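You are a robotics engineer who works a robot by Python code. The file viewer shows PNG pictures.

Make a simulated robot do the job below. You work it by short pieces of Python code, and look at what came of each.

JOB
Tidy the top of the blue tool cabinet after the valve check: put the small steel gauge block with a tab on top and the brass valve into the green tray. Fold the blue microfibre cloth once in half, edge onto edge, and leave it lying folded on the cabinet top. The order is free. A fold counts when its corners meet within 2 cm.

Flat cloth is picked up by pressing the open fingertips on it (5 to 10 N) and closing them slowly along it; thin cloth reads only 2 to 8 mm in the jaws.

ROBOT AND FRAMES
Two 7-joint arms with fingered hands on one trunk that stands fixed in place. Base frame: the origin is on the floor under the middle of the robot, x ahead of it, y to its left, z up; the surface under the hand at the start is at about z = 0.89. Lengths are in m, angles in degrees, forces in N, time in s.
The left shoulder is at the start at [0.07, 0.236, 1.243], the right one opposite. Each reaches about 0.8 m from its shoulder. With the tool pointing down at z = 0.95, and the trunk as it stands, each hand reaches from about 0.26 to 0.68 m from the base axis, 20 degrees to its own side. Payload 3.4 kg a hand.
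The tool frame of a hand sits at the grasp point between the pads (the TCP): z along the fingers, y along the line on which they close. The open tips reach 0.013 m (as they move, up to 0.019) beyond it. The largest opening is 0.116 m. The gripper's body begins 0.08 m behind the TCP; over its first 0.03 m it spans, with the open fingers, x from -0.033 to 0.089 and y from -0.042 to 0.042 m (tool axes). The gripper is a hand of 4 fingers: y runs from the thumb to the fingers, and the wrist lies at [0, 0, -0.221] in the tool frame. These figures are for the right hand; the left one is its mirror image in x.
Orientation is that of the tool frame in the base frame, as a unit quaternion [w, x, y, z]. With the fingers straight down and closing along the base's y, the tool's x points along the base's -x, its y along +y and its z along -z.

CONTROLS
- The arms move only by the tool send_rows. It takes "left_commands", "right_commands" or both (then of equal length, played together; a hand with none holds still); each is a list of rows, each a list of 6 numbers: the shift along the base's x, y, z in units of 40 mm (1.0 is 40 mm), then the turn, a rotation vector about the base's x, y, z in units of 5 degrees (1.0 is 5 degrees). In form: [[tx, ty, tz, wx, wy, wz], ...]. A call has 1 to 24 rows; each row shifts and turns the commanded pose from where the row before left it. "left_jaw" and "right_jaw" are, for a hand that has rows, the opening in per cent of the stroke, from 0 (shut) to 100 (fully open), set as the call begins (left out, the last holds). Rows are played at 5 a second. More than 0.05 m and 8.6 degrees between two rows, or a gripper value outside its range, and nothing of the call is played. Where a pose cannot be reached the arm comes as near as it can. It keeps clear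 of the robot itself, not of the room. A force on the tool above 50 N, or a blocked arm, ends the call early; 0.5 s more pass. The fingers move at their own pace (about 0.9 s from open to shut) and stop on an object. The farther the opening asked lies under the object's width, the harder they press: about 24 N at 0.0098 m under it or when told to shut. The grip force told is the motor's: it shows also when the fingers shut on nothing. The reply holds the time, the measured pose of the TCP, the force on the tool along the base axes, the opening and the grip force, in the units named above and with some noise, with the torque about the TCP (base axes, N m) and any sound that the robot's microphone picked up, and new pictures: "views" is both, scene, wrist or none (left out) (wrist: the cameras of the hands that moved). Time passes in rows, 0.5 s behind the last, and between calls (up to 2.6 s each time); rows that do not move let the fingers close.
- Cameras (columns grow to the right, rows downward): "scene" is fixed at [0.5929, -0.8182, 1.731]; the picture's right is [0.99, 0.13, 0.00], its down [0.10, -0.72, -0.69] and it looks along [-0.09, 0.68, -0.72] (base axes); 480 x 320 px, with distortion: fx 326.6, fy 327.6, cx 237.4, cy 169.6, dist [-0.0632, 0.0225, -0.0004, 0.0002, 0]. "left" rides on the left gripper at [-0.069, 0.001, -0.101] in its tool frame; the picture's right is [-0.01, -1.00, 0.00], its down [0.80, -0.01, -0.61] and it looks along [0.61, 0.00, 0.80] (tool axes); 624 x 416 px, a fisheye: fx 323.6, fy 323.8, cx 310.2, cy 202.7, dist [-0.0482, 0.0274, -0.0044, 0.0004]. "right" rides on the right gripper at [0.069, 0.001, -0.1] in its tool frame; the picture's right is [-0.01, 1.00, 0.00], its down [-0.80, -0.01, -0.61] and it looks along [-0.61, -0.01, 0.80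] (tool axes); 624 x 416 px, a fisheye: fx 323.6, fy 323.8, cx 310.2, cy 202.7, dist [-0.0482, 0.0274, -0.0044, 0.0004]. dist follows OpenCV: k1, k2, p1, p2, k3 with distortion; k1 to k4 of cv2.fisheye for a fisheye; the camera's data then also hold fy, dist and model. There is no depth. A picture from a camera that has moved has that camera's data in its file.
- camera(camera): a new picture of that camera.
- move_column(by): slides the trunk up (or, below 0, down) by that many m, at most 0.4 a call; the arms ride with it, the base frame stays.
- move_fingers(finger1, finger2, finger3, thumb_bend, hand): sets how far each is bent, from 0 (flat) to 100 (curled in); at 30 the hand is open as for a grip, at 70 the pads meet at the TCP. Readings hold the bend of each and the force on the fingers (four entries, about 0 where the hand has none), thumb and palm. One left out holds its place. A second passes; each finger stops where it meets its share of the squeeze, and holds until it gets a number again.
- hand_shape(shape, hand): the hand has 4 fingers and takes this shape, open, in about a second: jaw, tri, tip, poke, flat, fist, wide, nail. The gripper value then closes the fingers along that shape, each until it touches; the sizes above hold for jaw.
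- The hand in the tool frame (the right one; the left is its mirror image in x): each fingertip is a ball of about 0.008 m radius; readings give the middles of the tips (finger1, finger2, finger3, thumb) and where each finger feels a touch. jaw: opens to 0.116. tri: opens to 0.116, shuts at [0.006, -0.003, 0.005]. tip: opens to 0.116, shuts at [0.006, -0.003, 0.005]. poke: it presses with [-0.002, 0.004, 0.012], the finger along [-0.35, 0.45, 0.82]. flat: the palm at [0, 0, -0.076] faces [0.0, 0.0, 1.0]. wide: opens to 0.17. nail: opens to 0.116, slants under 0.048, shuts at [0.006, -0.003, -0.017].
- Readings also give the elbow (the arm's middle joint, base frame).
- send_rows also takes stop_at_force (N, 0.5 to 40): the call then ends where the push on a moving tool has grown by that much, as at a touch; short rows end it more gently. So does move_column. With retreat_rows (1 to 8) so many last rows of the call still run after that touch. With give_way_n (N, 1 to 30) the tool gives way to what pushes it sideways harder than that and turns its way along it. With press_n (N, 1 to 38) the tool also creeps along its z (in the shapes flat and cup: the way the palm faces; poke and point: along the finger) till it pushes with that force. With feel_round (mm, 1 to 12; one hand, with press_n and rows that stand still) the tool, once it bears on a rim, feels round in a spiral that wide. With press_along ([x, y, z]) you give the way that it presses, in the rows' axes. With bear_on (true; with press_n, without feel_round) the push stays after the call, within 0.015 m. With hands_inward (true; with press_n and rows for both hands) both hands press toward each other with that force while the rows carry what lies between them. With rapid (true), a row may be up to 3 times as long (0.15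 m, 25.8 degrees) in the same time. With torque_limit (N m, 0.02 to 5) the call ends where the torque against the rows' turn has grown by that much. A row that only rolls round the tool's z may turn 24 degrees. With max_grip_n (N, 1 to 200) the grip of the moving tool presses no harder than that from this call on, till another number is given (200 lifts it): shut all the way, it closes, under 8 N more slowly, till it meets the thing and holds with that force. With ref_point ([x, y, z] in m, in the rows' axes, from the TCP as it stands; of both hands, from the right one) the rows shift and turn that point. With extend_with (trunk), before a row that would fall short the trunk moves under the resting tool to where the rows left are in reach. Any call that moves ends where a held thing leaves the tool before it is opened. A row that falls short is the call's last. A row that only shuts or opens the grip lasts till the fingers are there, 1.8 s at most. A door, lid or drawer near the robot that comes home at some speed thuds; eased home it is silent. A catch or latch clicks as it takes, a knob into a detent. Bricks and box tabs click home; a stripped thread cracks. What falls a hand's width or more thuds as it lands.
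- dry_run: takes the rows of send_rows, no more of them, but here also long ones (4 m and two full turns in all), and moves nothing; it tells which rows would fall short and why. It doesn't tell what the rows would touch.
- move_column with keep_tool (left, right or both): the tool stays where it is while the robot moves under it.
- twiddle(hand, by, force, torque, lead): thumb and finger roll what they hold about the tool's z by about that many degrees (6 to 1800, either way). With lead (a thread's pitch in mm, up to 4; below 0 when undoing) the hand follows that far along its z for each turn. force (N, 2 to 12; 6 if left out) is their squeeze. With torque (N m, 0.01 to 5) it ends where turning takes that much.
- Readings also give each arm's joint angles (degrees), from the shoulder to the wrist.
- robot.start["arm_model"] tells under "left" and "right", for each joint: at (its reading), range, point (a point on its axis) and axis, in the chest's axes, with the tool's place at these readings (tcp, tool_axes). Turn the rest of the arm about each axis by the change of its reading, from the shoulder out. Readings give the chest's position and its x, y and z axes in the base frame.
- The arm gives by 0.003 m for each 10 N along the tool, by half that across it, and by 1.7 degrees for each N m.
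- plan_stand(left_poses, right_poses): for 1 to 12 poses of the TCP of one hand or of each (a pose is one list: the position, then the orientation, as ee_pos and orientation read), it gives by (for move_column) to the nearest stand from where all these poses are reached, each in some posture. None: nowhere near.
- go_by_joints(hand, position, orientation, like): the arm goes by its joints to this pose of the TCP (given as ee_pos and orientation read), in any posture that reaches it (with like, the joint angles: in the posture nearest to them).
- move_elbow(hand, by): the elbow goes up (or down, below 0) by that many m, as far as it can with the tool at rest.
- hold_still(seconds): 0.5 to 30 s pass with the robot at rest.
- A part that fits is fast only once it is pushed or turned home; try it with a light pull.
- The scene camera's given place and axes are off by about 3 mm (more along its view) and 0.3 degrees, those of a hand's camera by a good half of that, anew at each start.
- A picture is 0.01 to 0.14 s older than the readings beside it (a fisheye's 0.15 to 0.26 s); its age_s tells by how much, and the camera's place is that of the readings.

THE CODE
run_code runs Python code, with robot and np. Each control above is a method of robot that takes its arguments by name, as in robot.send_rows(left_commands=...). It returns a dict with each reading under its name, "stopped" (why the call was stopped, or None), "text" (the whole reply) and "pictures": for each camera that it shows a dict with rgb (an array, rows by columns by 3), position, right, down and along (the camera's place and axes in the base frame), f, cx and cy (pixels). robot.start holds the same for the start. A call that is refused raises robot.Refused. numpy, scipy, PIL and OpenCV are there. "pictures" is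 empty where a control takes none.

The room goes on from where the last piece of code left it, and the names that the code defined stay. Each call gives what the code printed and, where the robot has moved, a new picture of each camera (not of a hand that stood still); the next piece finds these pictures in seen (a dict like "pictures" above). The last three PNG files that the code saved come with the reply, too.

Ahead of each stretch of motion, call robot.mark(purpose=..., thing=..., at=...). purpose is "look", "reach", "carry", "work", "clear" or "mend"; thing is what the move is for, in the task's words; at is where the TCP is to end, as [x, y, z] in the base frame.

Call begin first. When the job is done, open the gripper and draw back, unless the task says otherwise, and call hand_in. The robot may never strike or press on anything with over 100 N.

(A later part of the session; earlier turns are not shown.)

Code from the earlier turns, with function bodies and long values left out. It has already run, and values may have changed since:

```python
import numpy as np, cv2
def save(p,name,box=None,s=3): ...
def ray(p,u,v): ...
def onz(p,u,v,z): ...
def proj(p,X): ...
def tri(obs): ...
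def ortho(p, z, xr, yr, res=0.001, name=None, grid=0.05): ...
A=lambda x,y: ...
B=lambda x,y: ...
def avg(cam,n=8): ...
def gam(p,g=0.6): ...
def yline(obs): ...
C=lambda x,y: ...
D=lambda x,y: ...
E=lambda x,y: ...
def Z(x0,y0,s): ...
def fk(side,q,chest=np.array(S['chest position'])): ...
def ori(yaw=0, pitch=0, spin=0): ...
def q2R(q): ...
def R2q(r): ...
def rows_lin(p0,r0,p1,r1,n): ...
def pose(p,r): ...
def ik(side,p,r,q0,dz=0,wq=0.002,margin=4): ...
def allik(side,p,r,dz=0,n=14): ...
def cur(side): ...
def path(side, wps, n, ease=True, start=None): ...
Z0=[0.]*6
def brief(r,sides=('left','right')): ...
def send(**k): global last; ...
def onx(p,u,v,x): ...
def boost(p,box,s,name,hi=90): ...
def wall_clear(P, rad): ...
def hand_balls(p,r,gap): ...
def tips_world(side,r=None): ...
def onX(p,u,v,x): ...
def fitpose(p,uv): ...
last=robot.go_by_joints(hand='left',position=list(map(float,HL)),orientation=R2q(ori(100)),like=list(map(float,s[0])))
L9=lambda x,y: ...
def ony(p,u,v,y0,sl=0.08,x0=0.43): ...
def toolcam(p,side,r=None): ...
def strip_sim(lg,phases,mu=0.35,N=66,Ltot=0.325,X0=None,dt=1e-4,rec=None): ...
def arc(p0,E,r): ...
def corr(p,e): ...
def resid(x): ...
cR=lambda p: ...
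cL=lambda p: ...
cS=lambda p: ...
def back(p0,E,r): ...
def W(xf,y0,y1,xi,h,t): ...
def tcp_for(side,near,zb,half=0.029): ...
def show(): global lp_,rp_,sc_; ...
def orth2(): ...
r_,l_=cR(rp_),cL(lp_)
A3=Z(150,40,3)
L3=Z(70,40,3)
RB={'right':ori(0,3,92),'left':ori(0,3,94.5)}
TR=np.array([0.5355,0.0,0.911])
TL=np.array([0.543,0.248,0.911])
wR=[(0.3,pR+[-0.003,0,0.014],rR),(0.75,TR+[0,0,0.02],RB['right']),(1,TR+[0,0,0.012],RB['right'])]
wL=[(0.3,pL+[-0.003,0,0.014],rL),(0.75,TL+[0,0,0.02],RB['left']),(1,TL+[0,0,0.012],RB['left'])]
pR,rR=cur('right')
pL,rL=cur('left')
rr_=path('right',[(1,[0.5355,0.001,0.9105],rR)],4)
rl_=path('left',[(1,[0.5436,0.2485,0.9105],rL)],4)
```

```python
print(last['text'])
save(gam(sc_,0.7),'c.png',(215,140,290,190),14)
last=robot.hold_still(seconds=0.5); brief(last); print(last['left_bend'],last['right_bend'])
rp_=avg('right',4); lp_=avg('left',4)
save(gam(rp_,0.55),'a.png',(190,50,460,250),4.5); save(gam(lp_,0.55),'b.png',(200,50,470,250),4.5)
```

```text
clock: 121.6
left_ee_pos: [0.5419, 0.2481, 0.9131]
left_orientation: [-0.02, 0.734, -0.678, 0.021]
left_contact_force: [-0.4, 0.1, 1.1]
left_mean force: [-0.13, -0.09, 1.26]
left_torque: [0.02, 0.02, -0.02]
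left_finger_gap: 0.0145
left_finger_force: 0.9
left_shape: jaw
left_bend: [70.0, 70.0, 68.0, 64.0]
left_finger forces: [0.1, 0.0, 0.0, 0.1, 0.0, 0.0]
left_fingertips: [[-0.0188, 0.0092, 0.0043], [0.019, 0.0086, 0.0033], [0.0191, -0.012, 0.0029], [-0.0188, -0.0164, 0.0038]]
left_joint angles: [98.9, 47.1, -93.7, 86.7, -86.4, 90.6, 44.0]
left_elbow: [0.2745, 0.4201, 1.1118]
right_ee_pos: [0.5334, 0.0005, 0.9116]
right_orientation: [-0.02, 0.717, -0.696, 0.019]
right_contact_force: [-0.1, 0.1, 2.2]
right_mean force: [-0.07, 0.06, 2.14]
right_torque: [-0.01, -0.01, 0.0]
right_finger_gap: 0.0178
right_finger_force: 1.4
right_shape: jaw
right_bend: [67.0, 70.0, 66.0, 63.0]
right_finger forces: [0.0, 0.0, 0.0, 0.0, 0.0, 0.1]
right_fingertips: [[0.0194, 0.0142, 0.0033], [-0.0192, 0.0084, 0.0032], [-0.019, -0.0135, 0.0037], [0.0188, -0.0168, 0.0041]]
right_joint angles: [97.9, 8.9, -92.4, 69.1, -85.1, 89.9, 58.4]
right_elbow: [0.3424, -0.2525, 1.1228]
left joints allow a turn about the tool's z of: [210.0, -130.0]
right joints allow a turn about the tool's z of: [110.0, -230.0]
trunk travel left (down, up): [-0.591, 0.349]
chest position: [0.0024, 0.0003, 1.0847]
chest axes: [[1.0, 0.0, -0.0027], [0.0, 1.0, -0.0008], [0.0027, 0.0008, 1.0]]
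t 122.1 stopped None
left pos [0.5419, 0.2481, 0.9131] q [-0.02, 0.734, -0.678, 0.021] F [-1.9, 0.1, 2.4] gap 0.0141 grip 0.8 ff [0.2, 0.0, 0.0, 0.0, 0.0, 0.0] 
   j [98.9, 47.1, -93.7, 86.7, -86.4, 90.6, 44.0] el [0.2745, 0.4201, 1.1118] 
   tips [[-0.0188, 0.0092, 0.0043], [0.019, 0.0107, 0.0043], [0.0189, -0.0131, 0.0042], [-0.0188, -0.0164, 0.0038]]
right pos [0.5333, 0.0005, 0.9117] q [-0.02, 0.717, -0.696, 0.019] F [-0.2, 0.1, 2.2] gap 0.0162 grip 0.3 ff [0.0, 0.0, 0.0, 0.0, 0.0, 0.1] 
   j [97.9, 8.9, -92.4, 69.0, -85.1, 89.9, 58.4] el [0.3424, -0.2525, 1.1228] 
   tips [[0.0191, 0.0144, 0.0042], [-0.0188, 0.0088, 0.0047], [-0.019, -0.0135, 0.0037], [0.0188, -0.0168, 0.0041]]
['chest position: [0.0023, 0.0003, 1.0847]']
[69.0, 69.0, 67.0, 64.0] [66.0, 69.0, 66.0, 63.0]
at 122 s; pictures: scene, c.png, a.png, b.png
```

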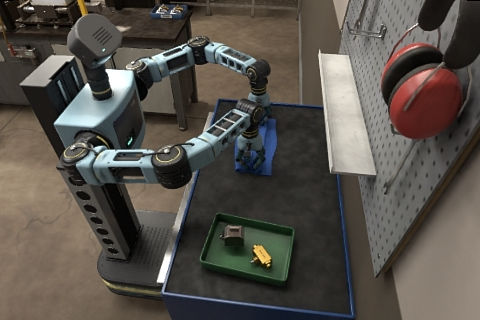

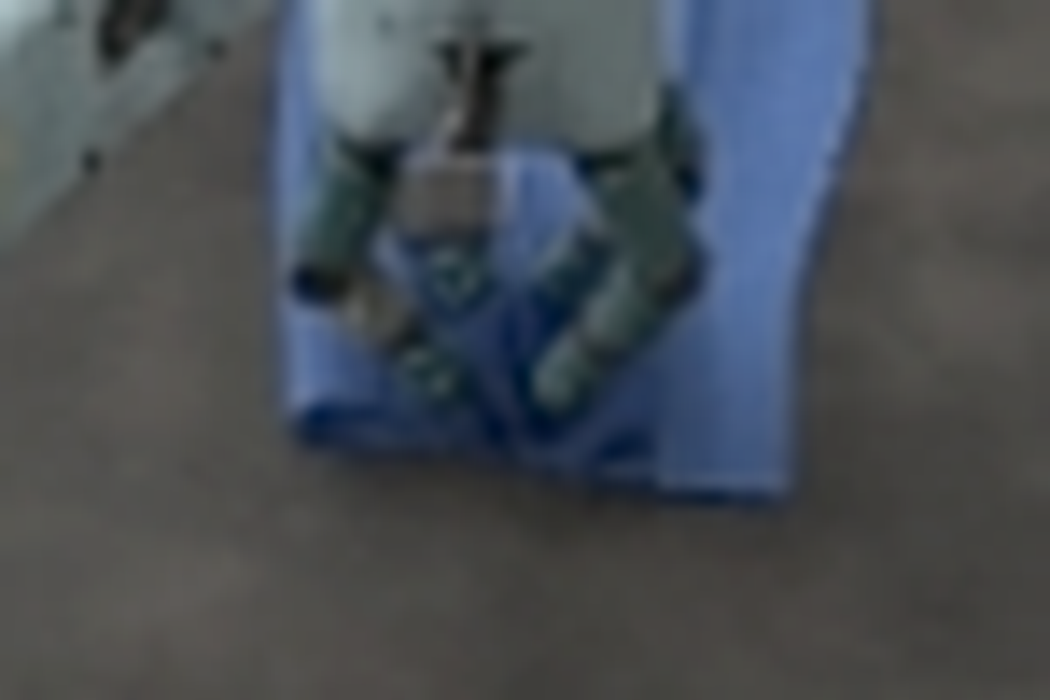

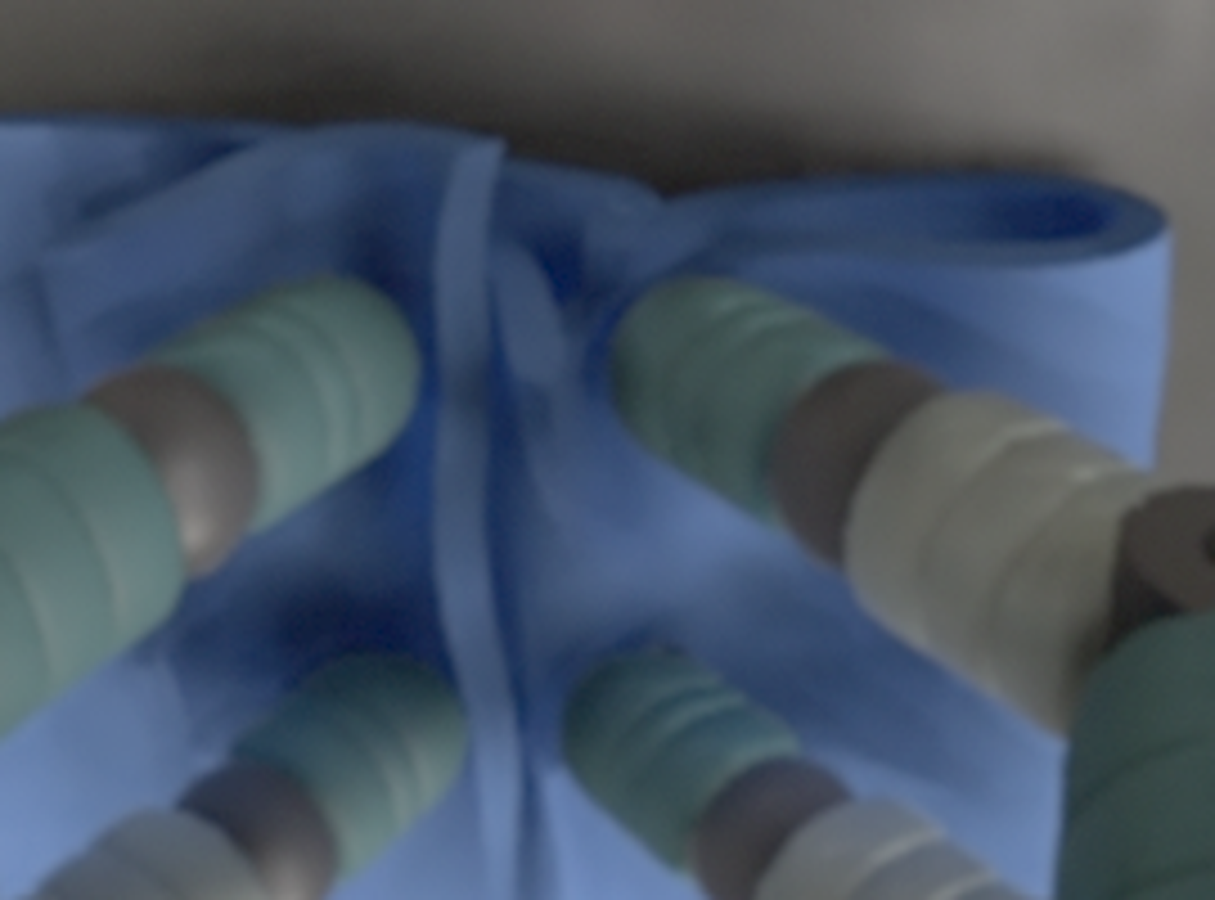

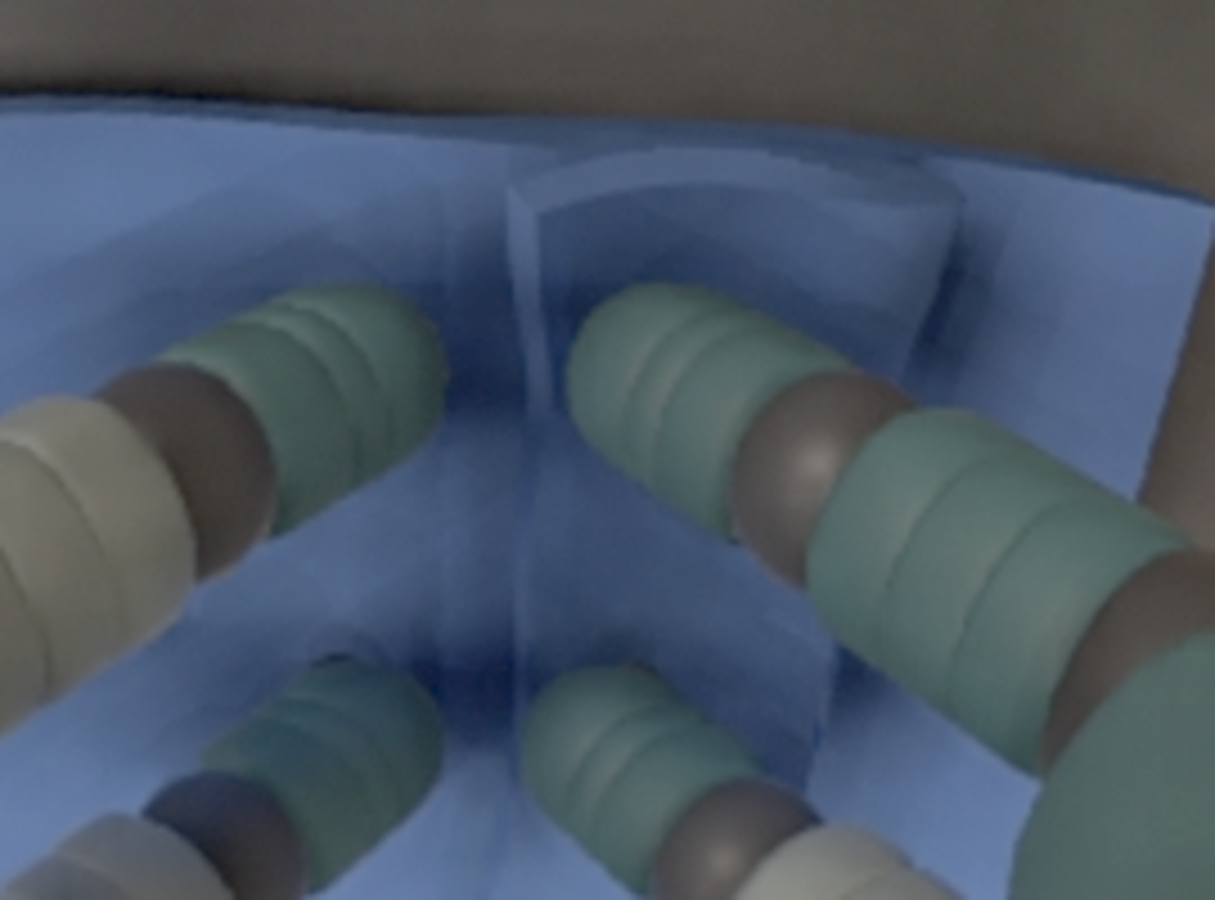

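```python
robot.mark(purpose='mend',thing='blue microfibre cloth',at=[0.54,0.001,0.935])
up=[[0,0,z,0,0,0] for z in (0.04,0.05,0.08,0.14,0.16,0.1)]
send(right_commands=up+[Z0],left_commands=up+[Z0])
print(tips_world('right').round(4),tips_world('left').round(4))
show(); orth2()
```

```text
t 124.0 stopped None
left pos [0.5423, 0.2473, 0.9333] q [-0.02, 0.734, -0.678, 0.021] F [-0.1, -0.1, 0.3] gap 0.03 grip 0.1 ff [0.1, 0.0, 0.0, 0.0, 0.0, 0.1] 
   j [100.7, 46.8, -92.5, 86.0, -85.3, 93.2, 43.7] el [0.2758, 0.4163, 1.1227] 
   tips [[-0.0191, 0.0227, 0.0048], [0.0185, 0.0237, 0.0044], [0.0191, -0.023, 0.0054], [-0.0198, -0.0234, 0.0052]]
right pos [0.5324, 0.0006, 0.934] q [-0.02, 0.717, -0.696, 0.019] F [-1.6, 0.3, 0.2] gap 0.0323 grip 0.1 ff [0.0, 0.0, 0.1, 0.1, 0.0, 0.0] 
   j [99.8, 8.5, -91.2, 68.1, -83.9, 92.1, 57.9] el [0.3412, -0.246, 1.1319] 
   tips [[0.0191, 0.0239, 0.0048], [-0.0184, 0.022, 0.0042], [-0.0185, -0.0231, 0.0056], [0.0181, -0.0242, 0.0037]]
["left joints allow a turn about the tool's z of: [210.0, -130.0]", "right joints allow a turn about the tool's z of: [110.0, -230.0]", 'chest position: [0.0036, 0.0009, 1.0848]']
[[ 0.5094 -0.0192  0.9279]
 [ 0.5101  0.0183  0.9286]
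 [ 0.5552  0.0198  0.9297]
 [ 0.5573 -0.0168  0.9316]] [[0.5185 0.2645 0.9271]
 [0.5204 0.227  0.9276]
 [0.567  0.2301 0.9293]
 [0.5643 0.2689 0.9294]]
at 124 s; pictures: scene, right, left, a.png, b.png, c.png
```

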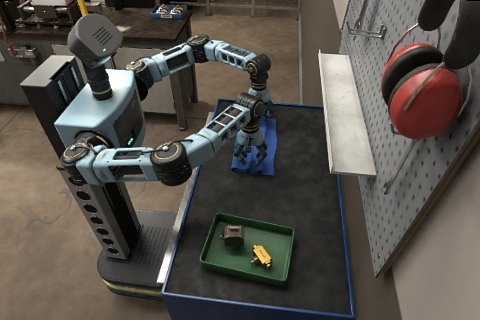

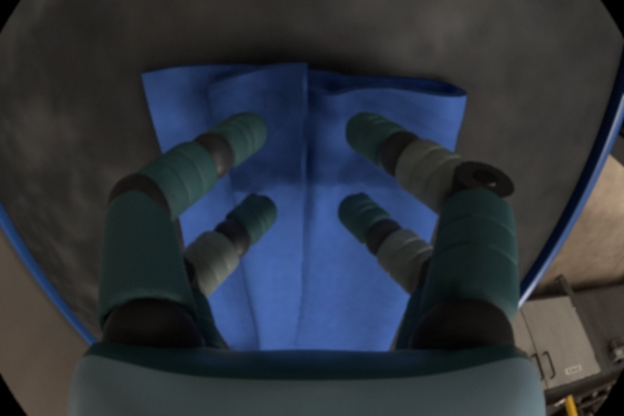

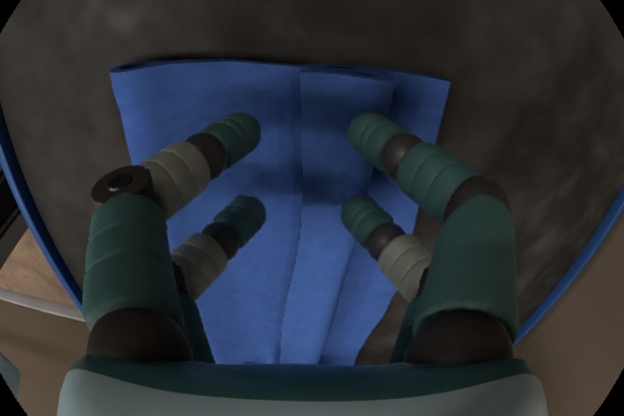

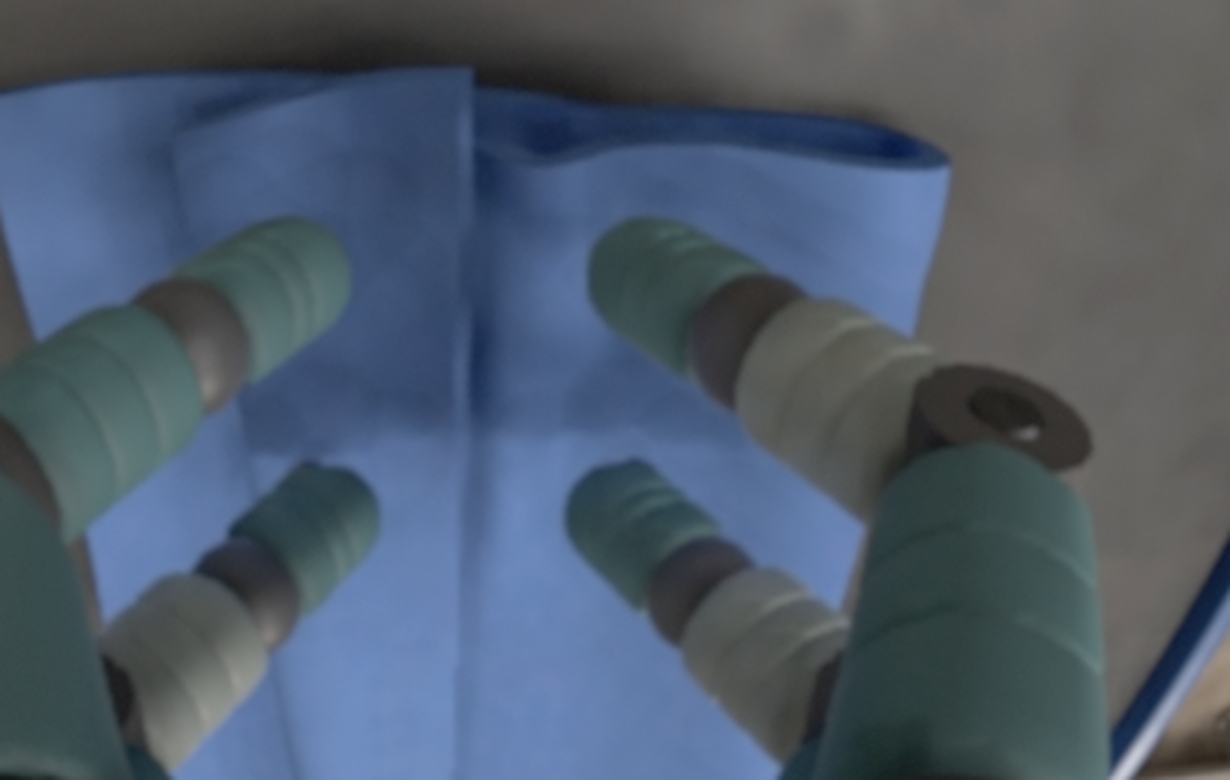

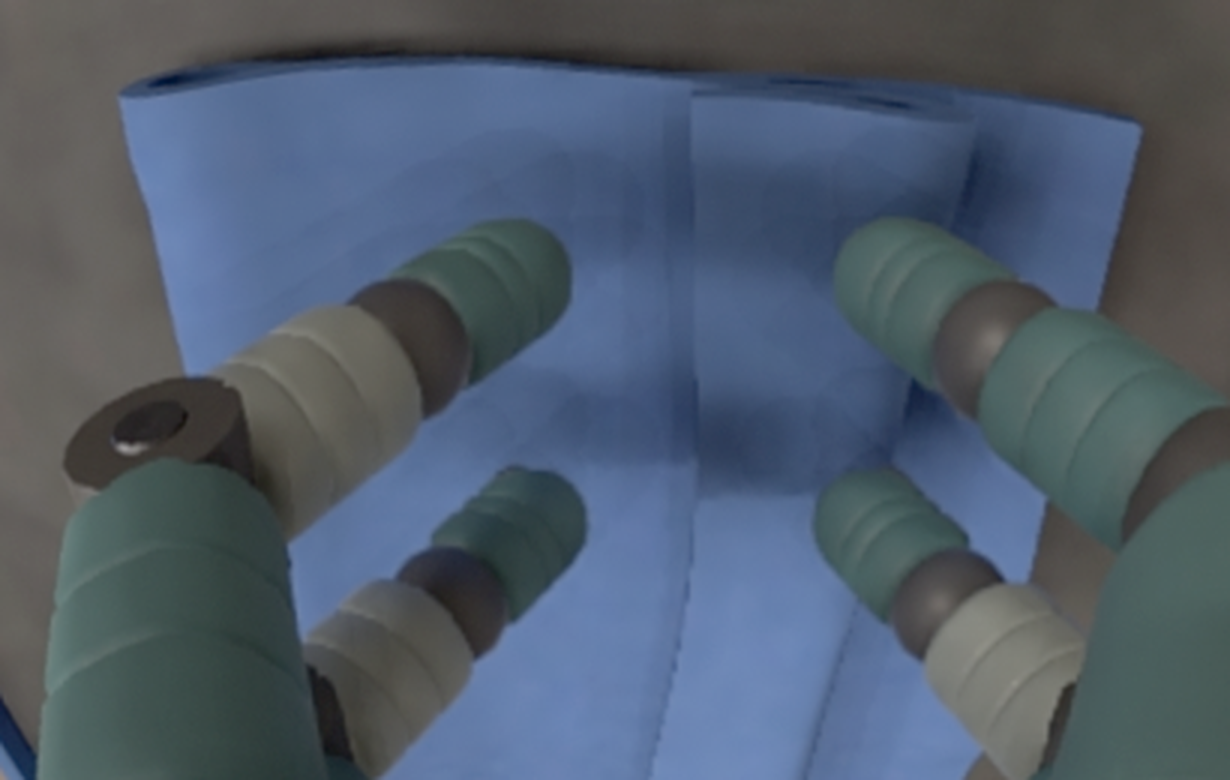

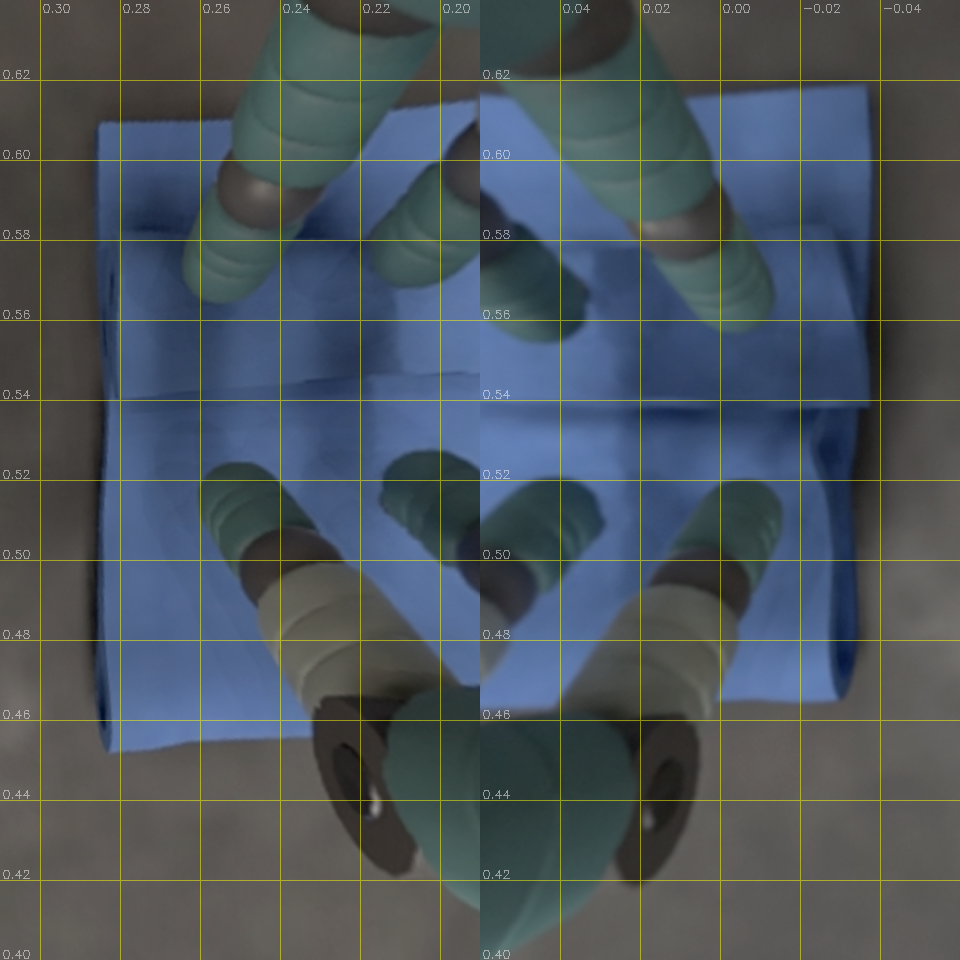

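```python
TR=np.array([0.5435,0.0005,0.9115]); TL=np.array([0.549,0.248,0.9115]); RB={'right':ori(90.5),'left':ori(95)}
robot.mark(purpose='mend',thing='blue microfibre cloth',at=list(map(float,TR)))
rr_=path('right',[(1,TR+[0,0,0.02],RB['right'])],4); rl_=path('left',[(1,TL+[0,0,0.02],RB['left'])],4)
send(right_commands=rr_+[Z0],left_commands=rl_+[Z0],right_jaw=15,left_jaw=15)
assert abs(last['right_finger_gap']-0.0174)<0.003 and abs(last['left_finger_gap']-0.0174)<0.003
rr_=path('right',[(1,TR,RB['right'])],5); rl_=path('left',[(1,TL,RB['left'])],5)
send(right_commands=rr_+[Z0,Z0],left_commands=rl_+[Z0,Z0])
print(tips_world('right').round(4),tips_world('left').round(4))
def show2():
    global rp_,lp_,sc_
    rp_=avg('right',4); lp_=avg('left',4); sc_=avg('scene',10)
    save(gam(rp_,0.52),'a.png',(190,50,460,260),4.5); save(gam(lp_,0.52),'b.png',(180,50,450,260),4.5); save(gam(sc_,0.55),'c.png',(215,135,295,190),14)
show2()
```

```text
t 125.5 stopped None
left pos [0.5493, 0.2475, 0.93] q [0.001, 0.737, -0.676, -0.002] F [-0.3, 0.6, -0.5] gap 0.0169 grip 0.0 ff [0.0, 0.1, 0.0, 0.0, 0.1, 0.0] 
   j [100.1, 43.1, -92.7, 79.2, -83.6, 95.5, 41.2] el [0.2845, 0.4017, 1.1218] 
   tips [[-0.0192, 0.0162, 0.0054], [0.0188, 0.0167, 0.005], [0.0194, -0.0169, 0.0053], [-0.0184, -0.0174, 0.0047]]
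right pos [0.5446, 0.0008, 0.9307] q [-0.001, 0.711, -0.703, 0.0] F [0.1, 0.0, 0.1] gap 0.0165 grip 0.0 ff [0.1, 0.0, 0.1, 0.0, 0.0, 0.0] 
   j [98.9, 4.8, -90.9, 59.0, -82.3, 94.2, 53.8] el [0.3415, -0.2304, 1.1285] 
   tips [[0.0193, 0.0164, 0.0044], [-0.019, 0.016, 0.0041], [-0.019, -0.0166, 0.0043], [0.018, -0.0159, 0.0053]]
["left joints allow a turn about the tool's z of: [210.0, -130.0]", "right joints allow a turn about the tool's z of: [120.0, -220.0]", 'chest position: [0.0036, 0.0009, 1.0848]']
t 127.0 stopped None
left pos [0.5493, 0.2494, 0.9135] q [0.001, 0.736, -0.677, -0.001] F [0.5, -0.1, 2.2] gap 0.0171 grip 0.1 ff [0.0, 0.0, 0.1, 0.0, 0.0, 0.0] 
   j [98.3, 43.9, -93.2, 80.4, -84.6, 93.5, 41.4] el [0.2848, 0.4032, 1.1142] 
   tips [[-0.0192, 0.0162, 0.0054], [0.0188, 0.0167, 0.005], [0.0189, -0.0152, 0.0045], [-0.0184, -0.0174, 0.0047]]
right pos [0.5435, -0.0012, 0.914] q [-0.002, 0.711, -0.703, 0.0] F [0.5, -0.3, 1.7] gap 0.0166 grip 0.1 ff [0.0, 0.1, 0.1, 0.1, 0.0, 0.0] 
   j [97.3, 5.6, -91.8, 60.7, -83.3, 92.3, 54.5] el [0.343, -0.236, 1.1207] 
   tips [[0.0184, 0.0169, 0.0054], [-0.0191, 0.0169, 0.005], [-0.0192, -0.0168, 0.0037], [0.0187, -0.017, 0.0049]]
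["left joints allow a turn about the tool's z of: [210.0, -130.0]", "right joints allow a turn about the tool's z of: [120.0, -220.0]", 'chest position: [0.0032, 0.0008, 1.0848]']
[[ 0.5268 -0.0198  0.9085]
 [ 0.5264  0.0177  0.909 ]
 [ 0.5601  0.0182  0.9104]
 [ 0.5607 -0.0197  0.9091]] [[0.5315 0.2672 0.9081]
 [0.5342 0.2293 0.9085]
 [0.566  0.2318 0.909 ]
 [0.5651 0.2692 0.9088]]
at 127 s; pictures: scene, right, left, a.png, b.png, c.png
```

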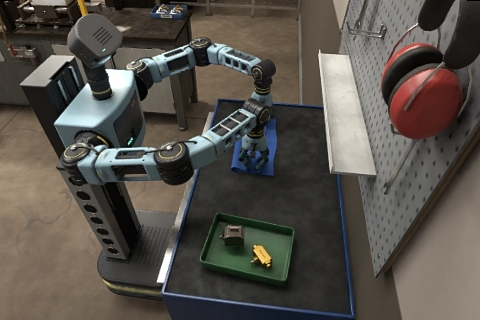

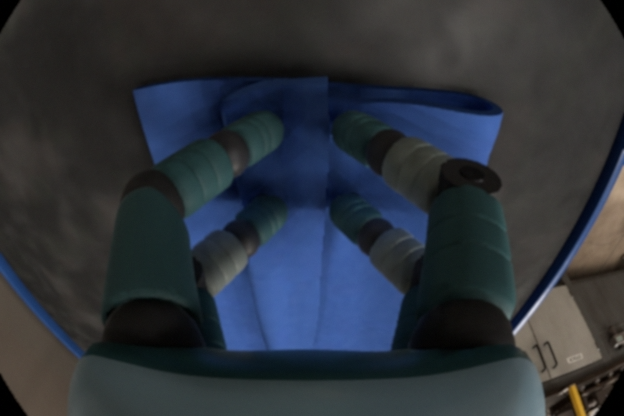

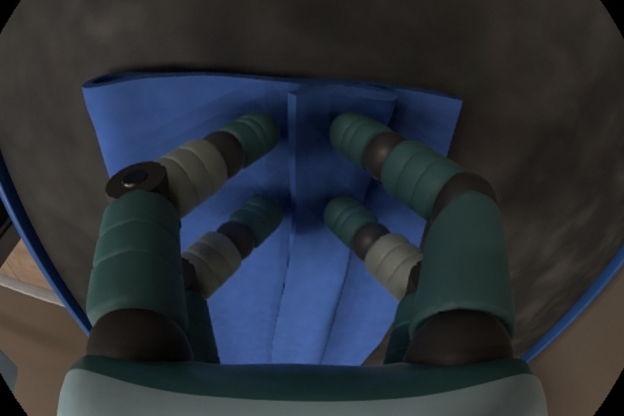

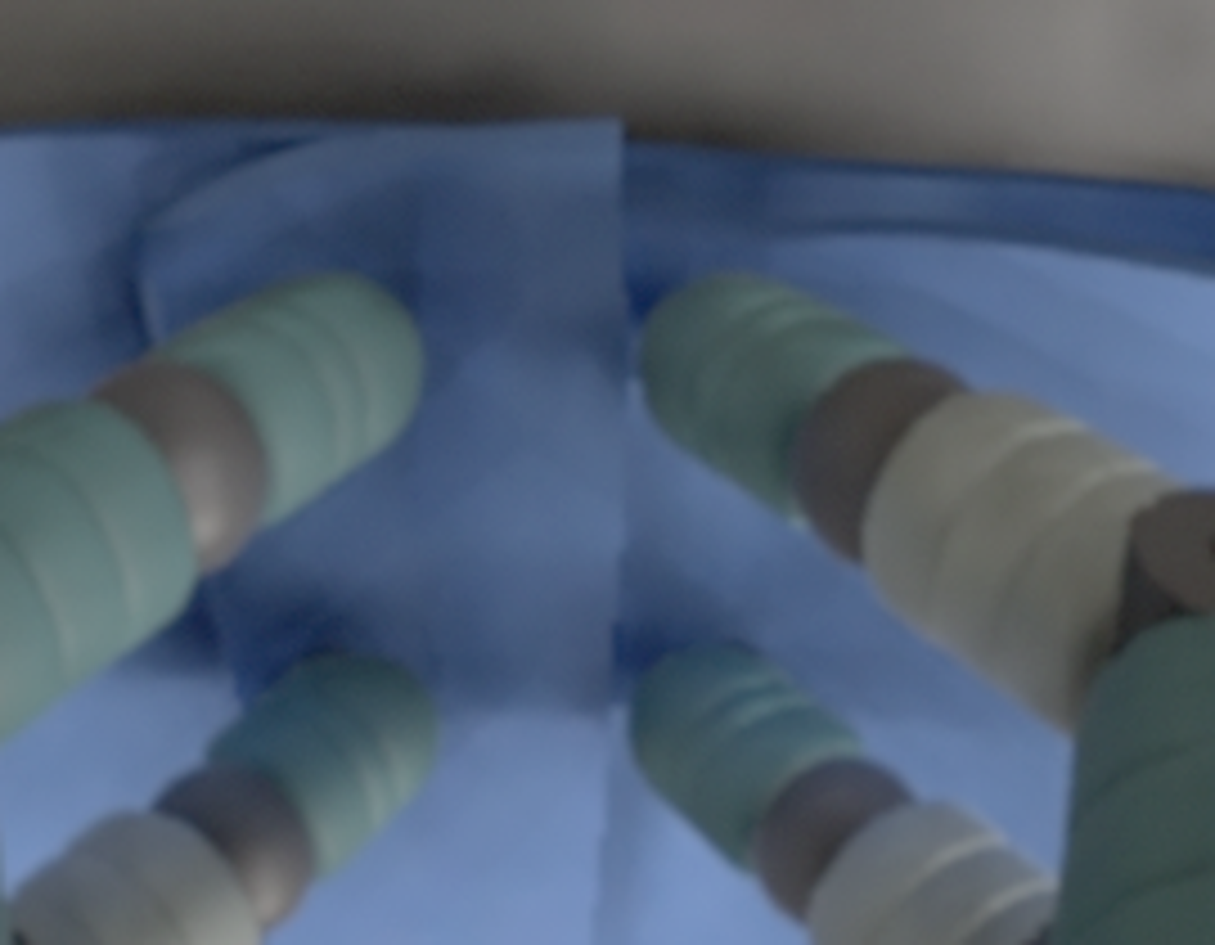

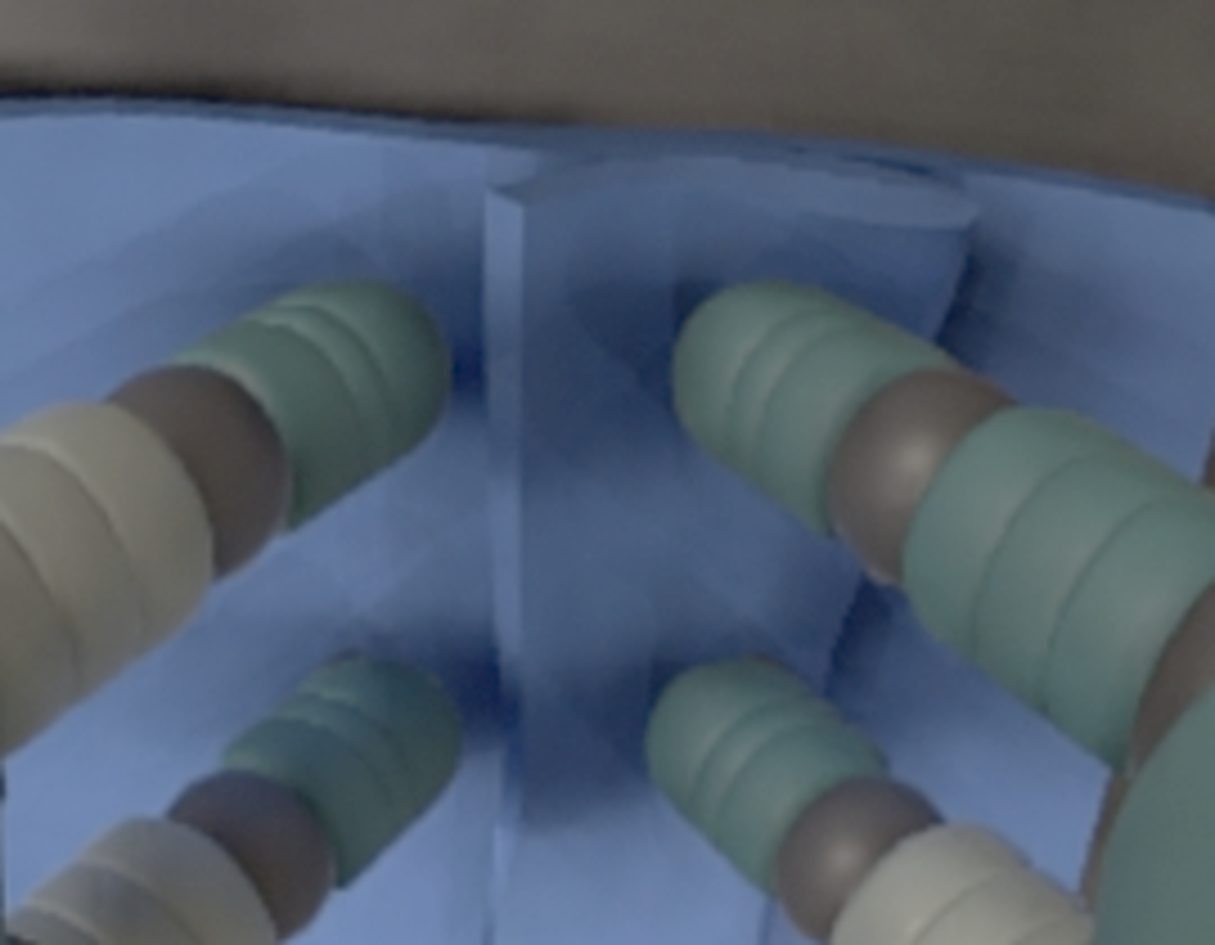

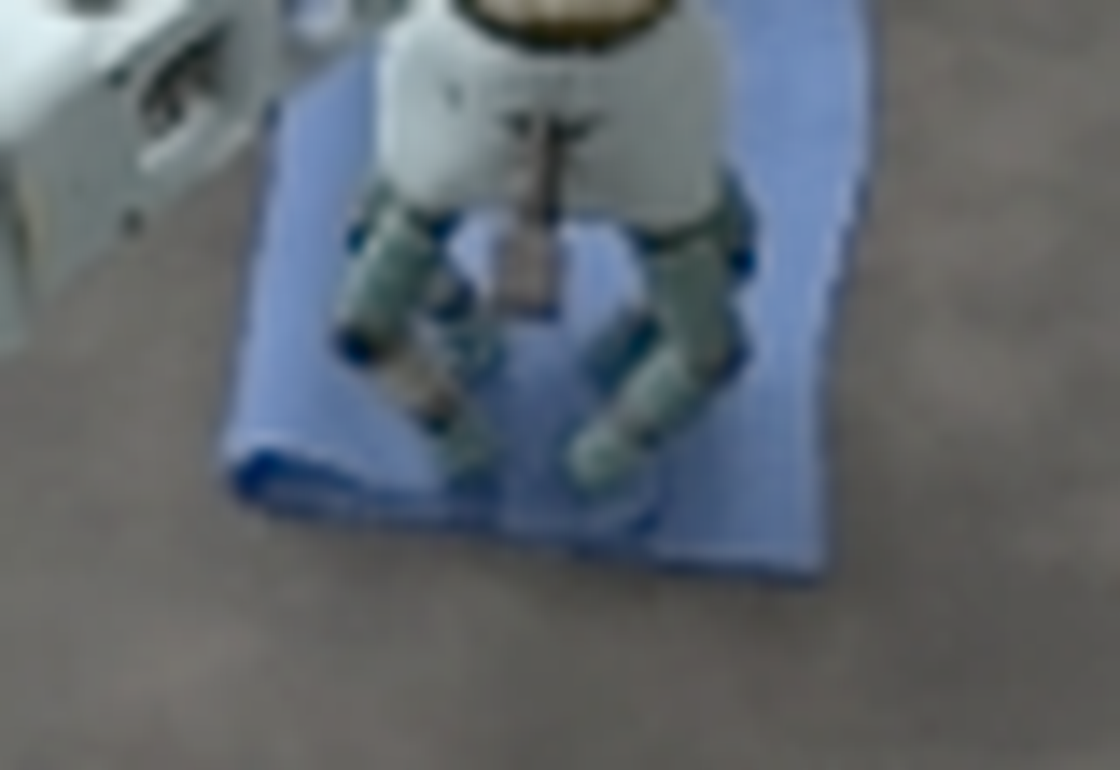

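```python
send(right_commands=[[0,0,-0.04,0,0,0],[0,0,-0.04,0,0,0],Z0,Z0],left_commands=[[0,0,-0.02,0,0,0],[0,0,-0.02,0,0,0],Z0,Z0])
print(tips_world('right').round(4),tips_world('left').round(4))
show2()
```

```text
t 128.4 stopped None
left pos [0.5497, 0.2493, 0.9111] q [0.0, 0.737, -0.676, 0.002] F [-0.5, 0.5, 4.6] gap 0.0153 grip 0.0 ff [0.1, 0.0, 0.1, 0.0, 0.0, 0.0] 
   j [98.2, 43.8, -93.2, 80.2, -84.7, 93.2, 41.2] el [0.2832, 0.4077, 1.1134] 
   tips [[-0.0192, 0.0162, 0.0054], [0.0188, 0.0167, 0.005], [0.0189, -0.0152, 0.0045], [-0.0192, -0.0162, 0.0048]]
right pos [0.5436, -0.0005, 0.9109] q [0.001, 0.711, -0.703, 0.001] F [0.5, 0.4, 5.7] gap 0.0177 grip 0.0 ff [0.0, 0.0, 0.0, 0.0, 0.1, 0.0] 
   j [97.1, 5.0, -92.1, 59.8, -83.4, 92.5, 54.2] el [0.3412, -0.2328, 1.1181] 
   tips [[0.0184, 0.0169, 0.0054], [-0.0191, 0.0169, 0.005], [-0.0192, -0.018, 0.0056], [0.0177, -0.0177, 0.0037]]
["left joints allow a turn about the tool's z of: [210.0, -130.0]", "right joints allow a turn about the tool's z of: [120.0, -220.0]", 'chest position: [0.0019, 0.0017, 1.0856]']
[[ 0.5269 -0.0191  0.9056]
 [ 0.5265  0.0184  0.9058]
 [ 0.5614  0.0189  0.9052]
 [ 0.5615 -0.018   0.9072]] [[0.5319 0.267  0.9056]
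 [0.5347 0.2291 0.9061]
 [0.5665 0.2318 0.9067]
 [0.5642 0.2698 0.9063]]
at 128 s; pictures: scene, a.png, b.png, c.png
```

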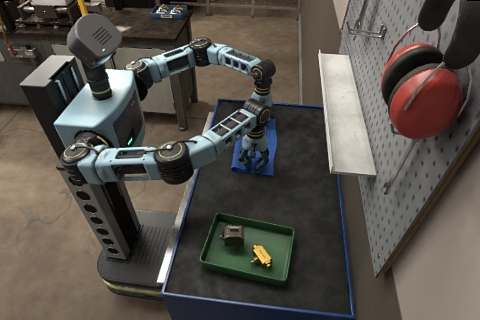

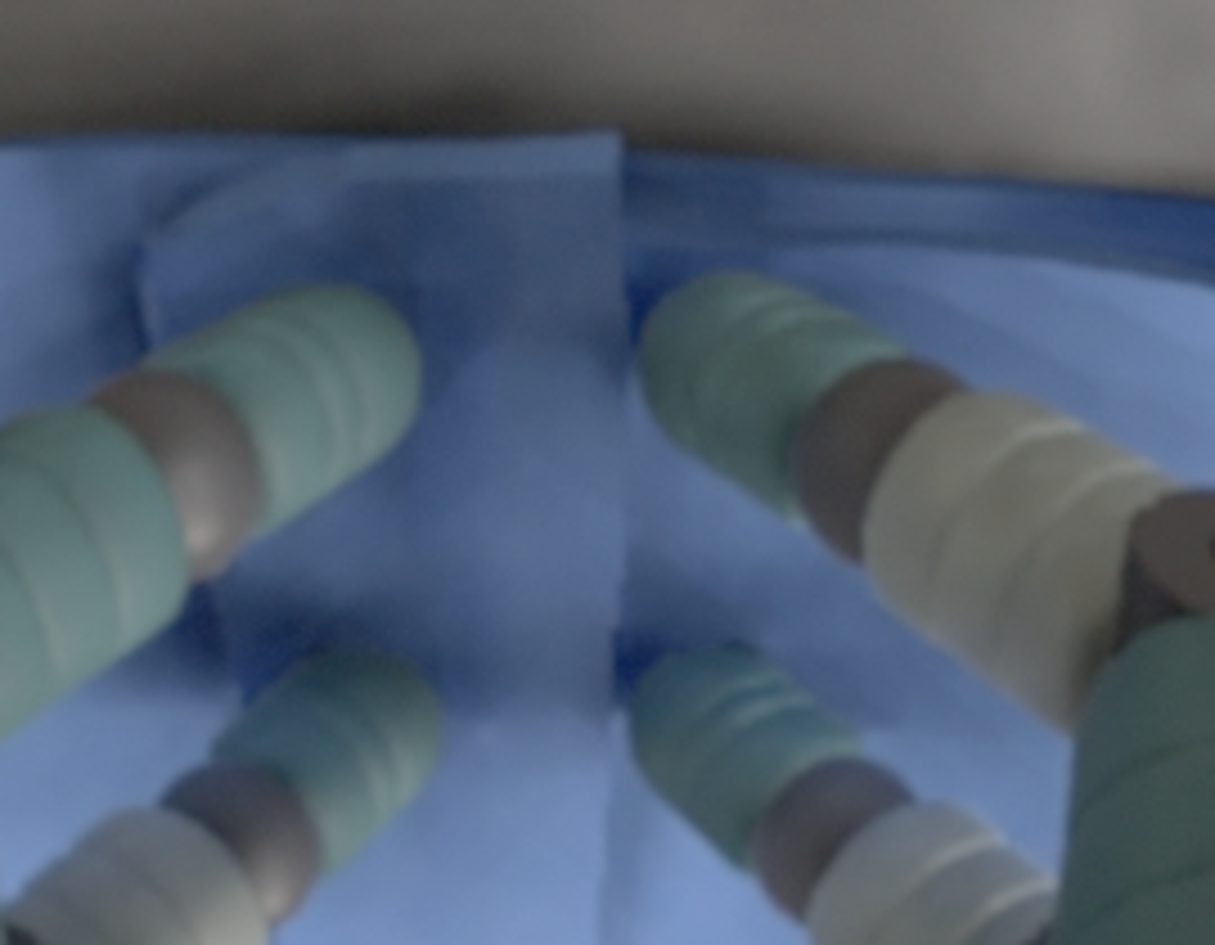

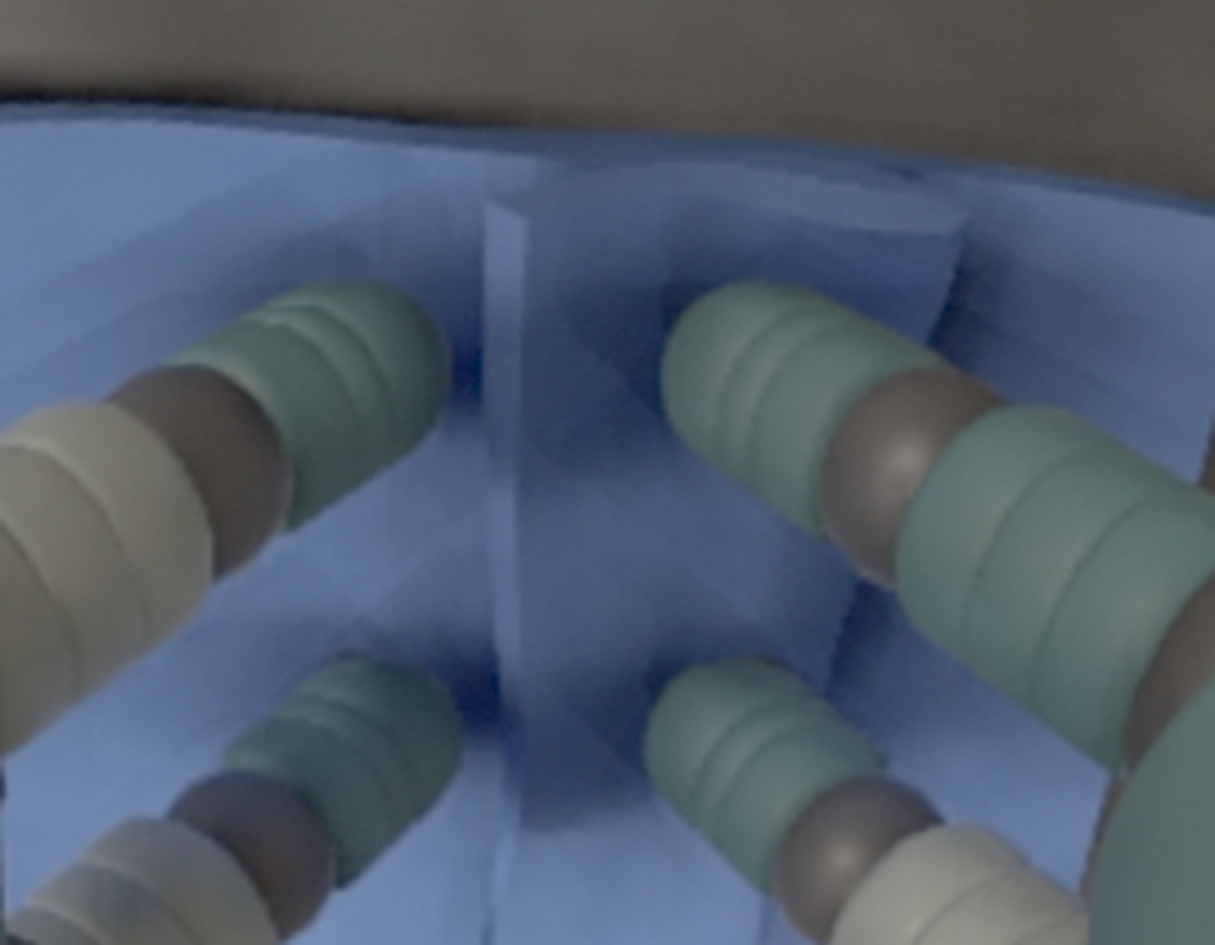

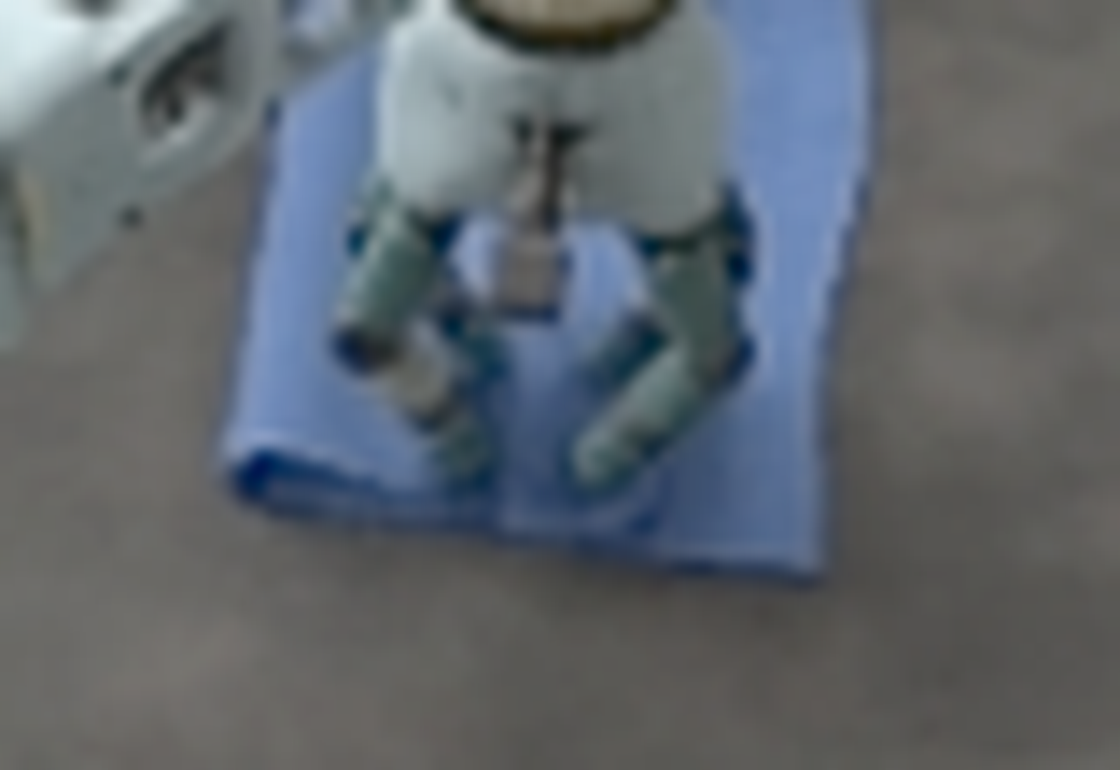

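```python
send(right_commands=[Z0],left_commands=[Z0],right_jaw=0,left_jaw=0,max_grip_n=7)
print(tips_world('right').round(4),tips_world('left').round(4))
show2()
```

```text
t 129.3 stopped None
left pos [0.5491, 0.2473, 0.9118] q [0.0, 0.737, -0.676, 0.002] F [1.4, -0.7, 6.2] gap 0.0001 grip 0.1 ff [0.1, 0.0, 0.0, 0.0, 0.1, 0.0] 
   j [98.2, 43.8, -93.2, 80.2, -84.7, 93.2, 41.3] el [0.2832, 0.4077, 1.1134] 
   tips [[-0.0188, 0.0097, 0.0066], [0.0186, 0.0085, 0.0051], [0.0187, -0.01, 0.0049], [-0.0173, -0.0089, 0.0064]]
right pos [0.5441, -0.0006, 0.9135] q [0.0, 0.71, -0.704, 0.002] F [1.6, 0.2, 8.7] gap 0.0012 grip 0.2 ff [0.1, 0.0, 0.0, 0.0, 0.0, 0.0] 
   j [97.2, 5.0, -92.0, 59.8, -83.4, 92.5, 54.2] el [0.3412, -0.2328, 1.1181] 
   tips [[0.0197, 0.0107, 0.0061], [-0.0192, 0.0098, 0.0057], [-0.0185, -0.0106, 0.0061], [0.0181, -0.0111, 0.0049]]
["left joints allow a turn about the tool's z of: [210.0, -130.0]", "right joints allow a turn about the tool's z of: [120.0, -220.0]", 'chest position: [0.0023, 0.0015, 1.0857]']
[[ 0.5336 -0.0204  0.9074]
 [ 0.5342  0.0185  0.9077]
 [ 0.5546  0.018   0.9074]
 [ 0.5554 -0.0186  0.9087]] [[0.5378 0.2652 0.9051]
 [0.5422 0.228  0.9067]
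 [0.5607 0.2295 0.907 ]
 [0.5565 0.2653 0.9054]]
at 130 s; pictures: scene, right, left, a.png, b.png, c.png
```

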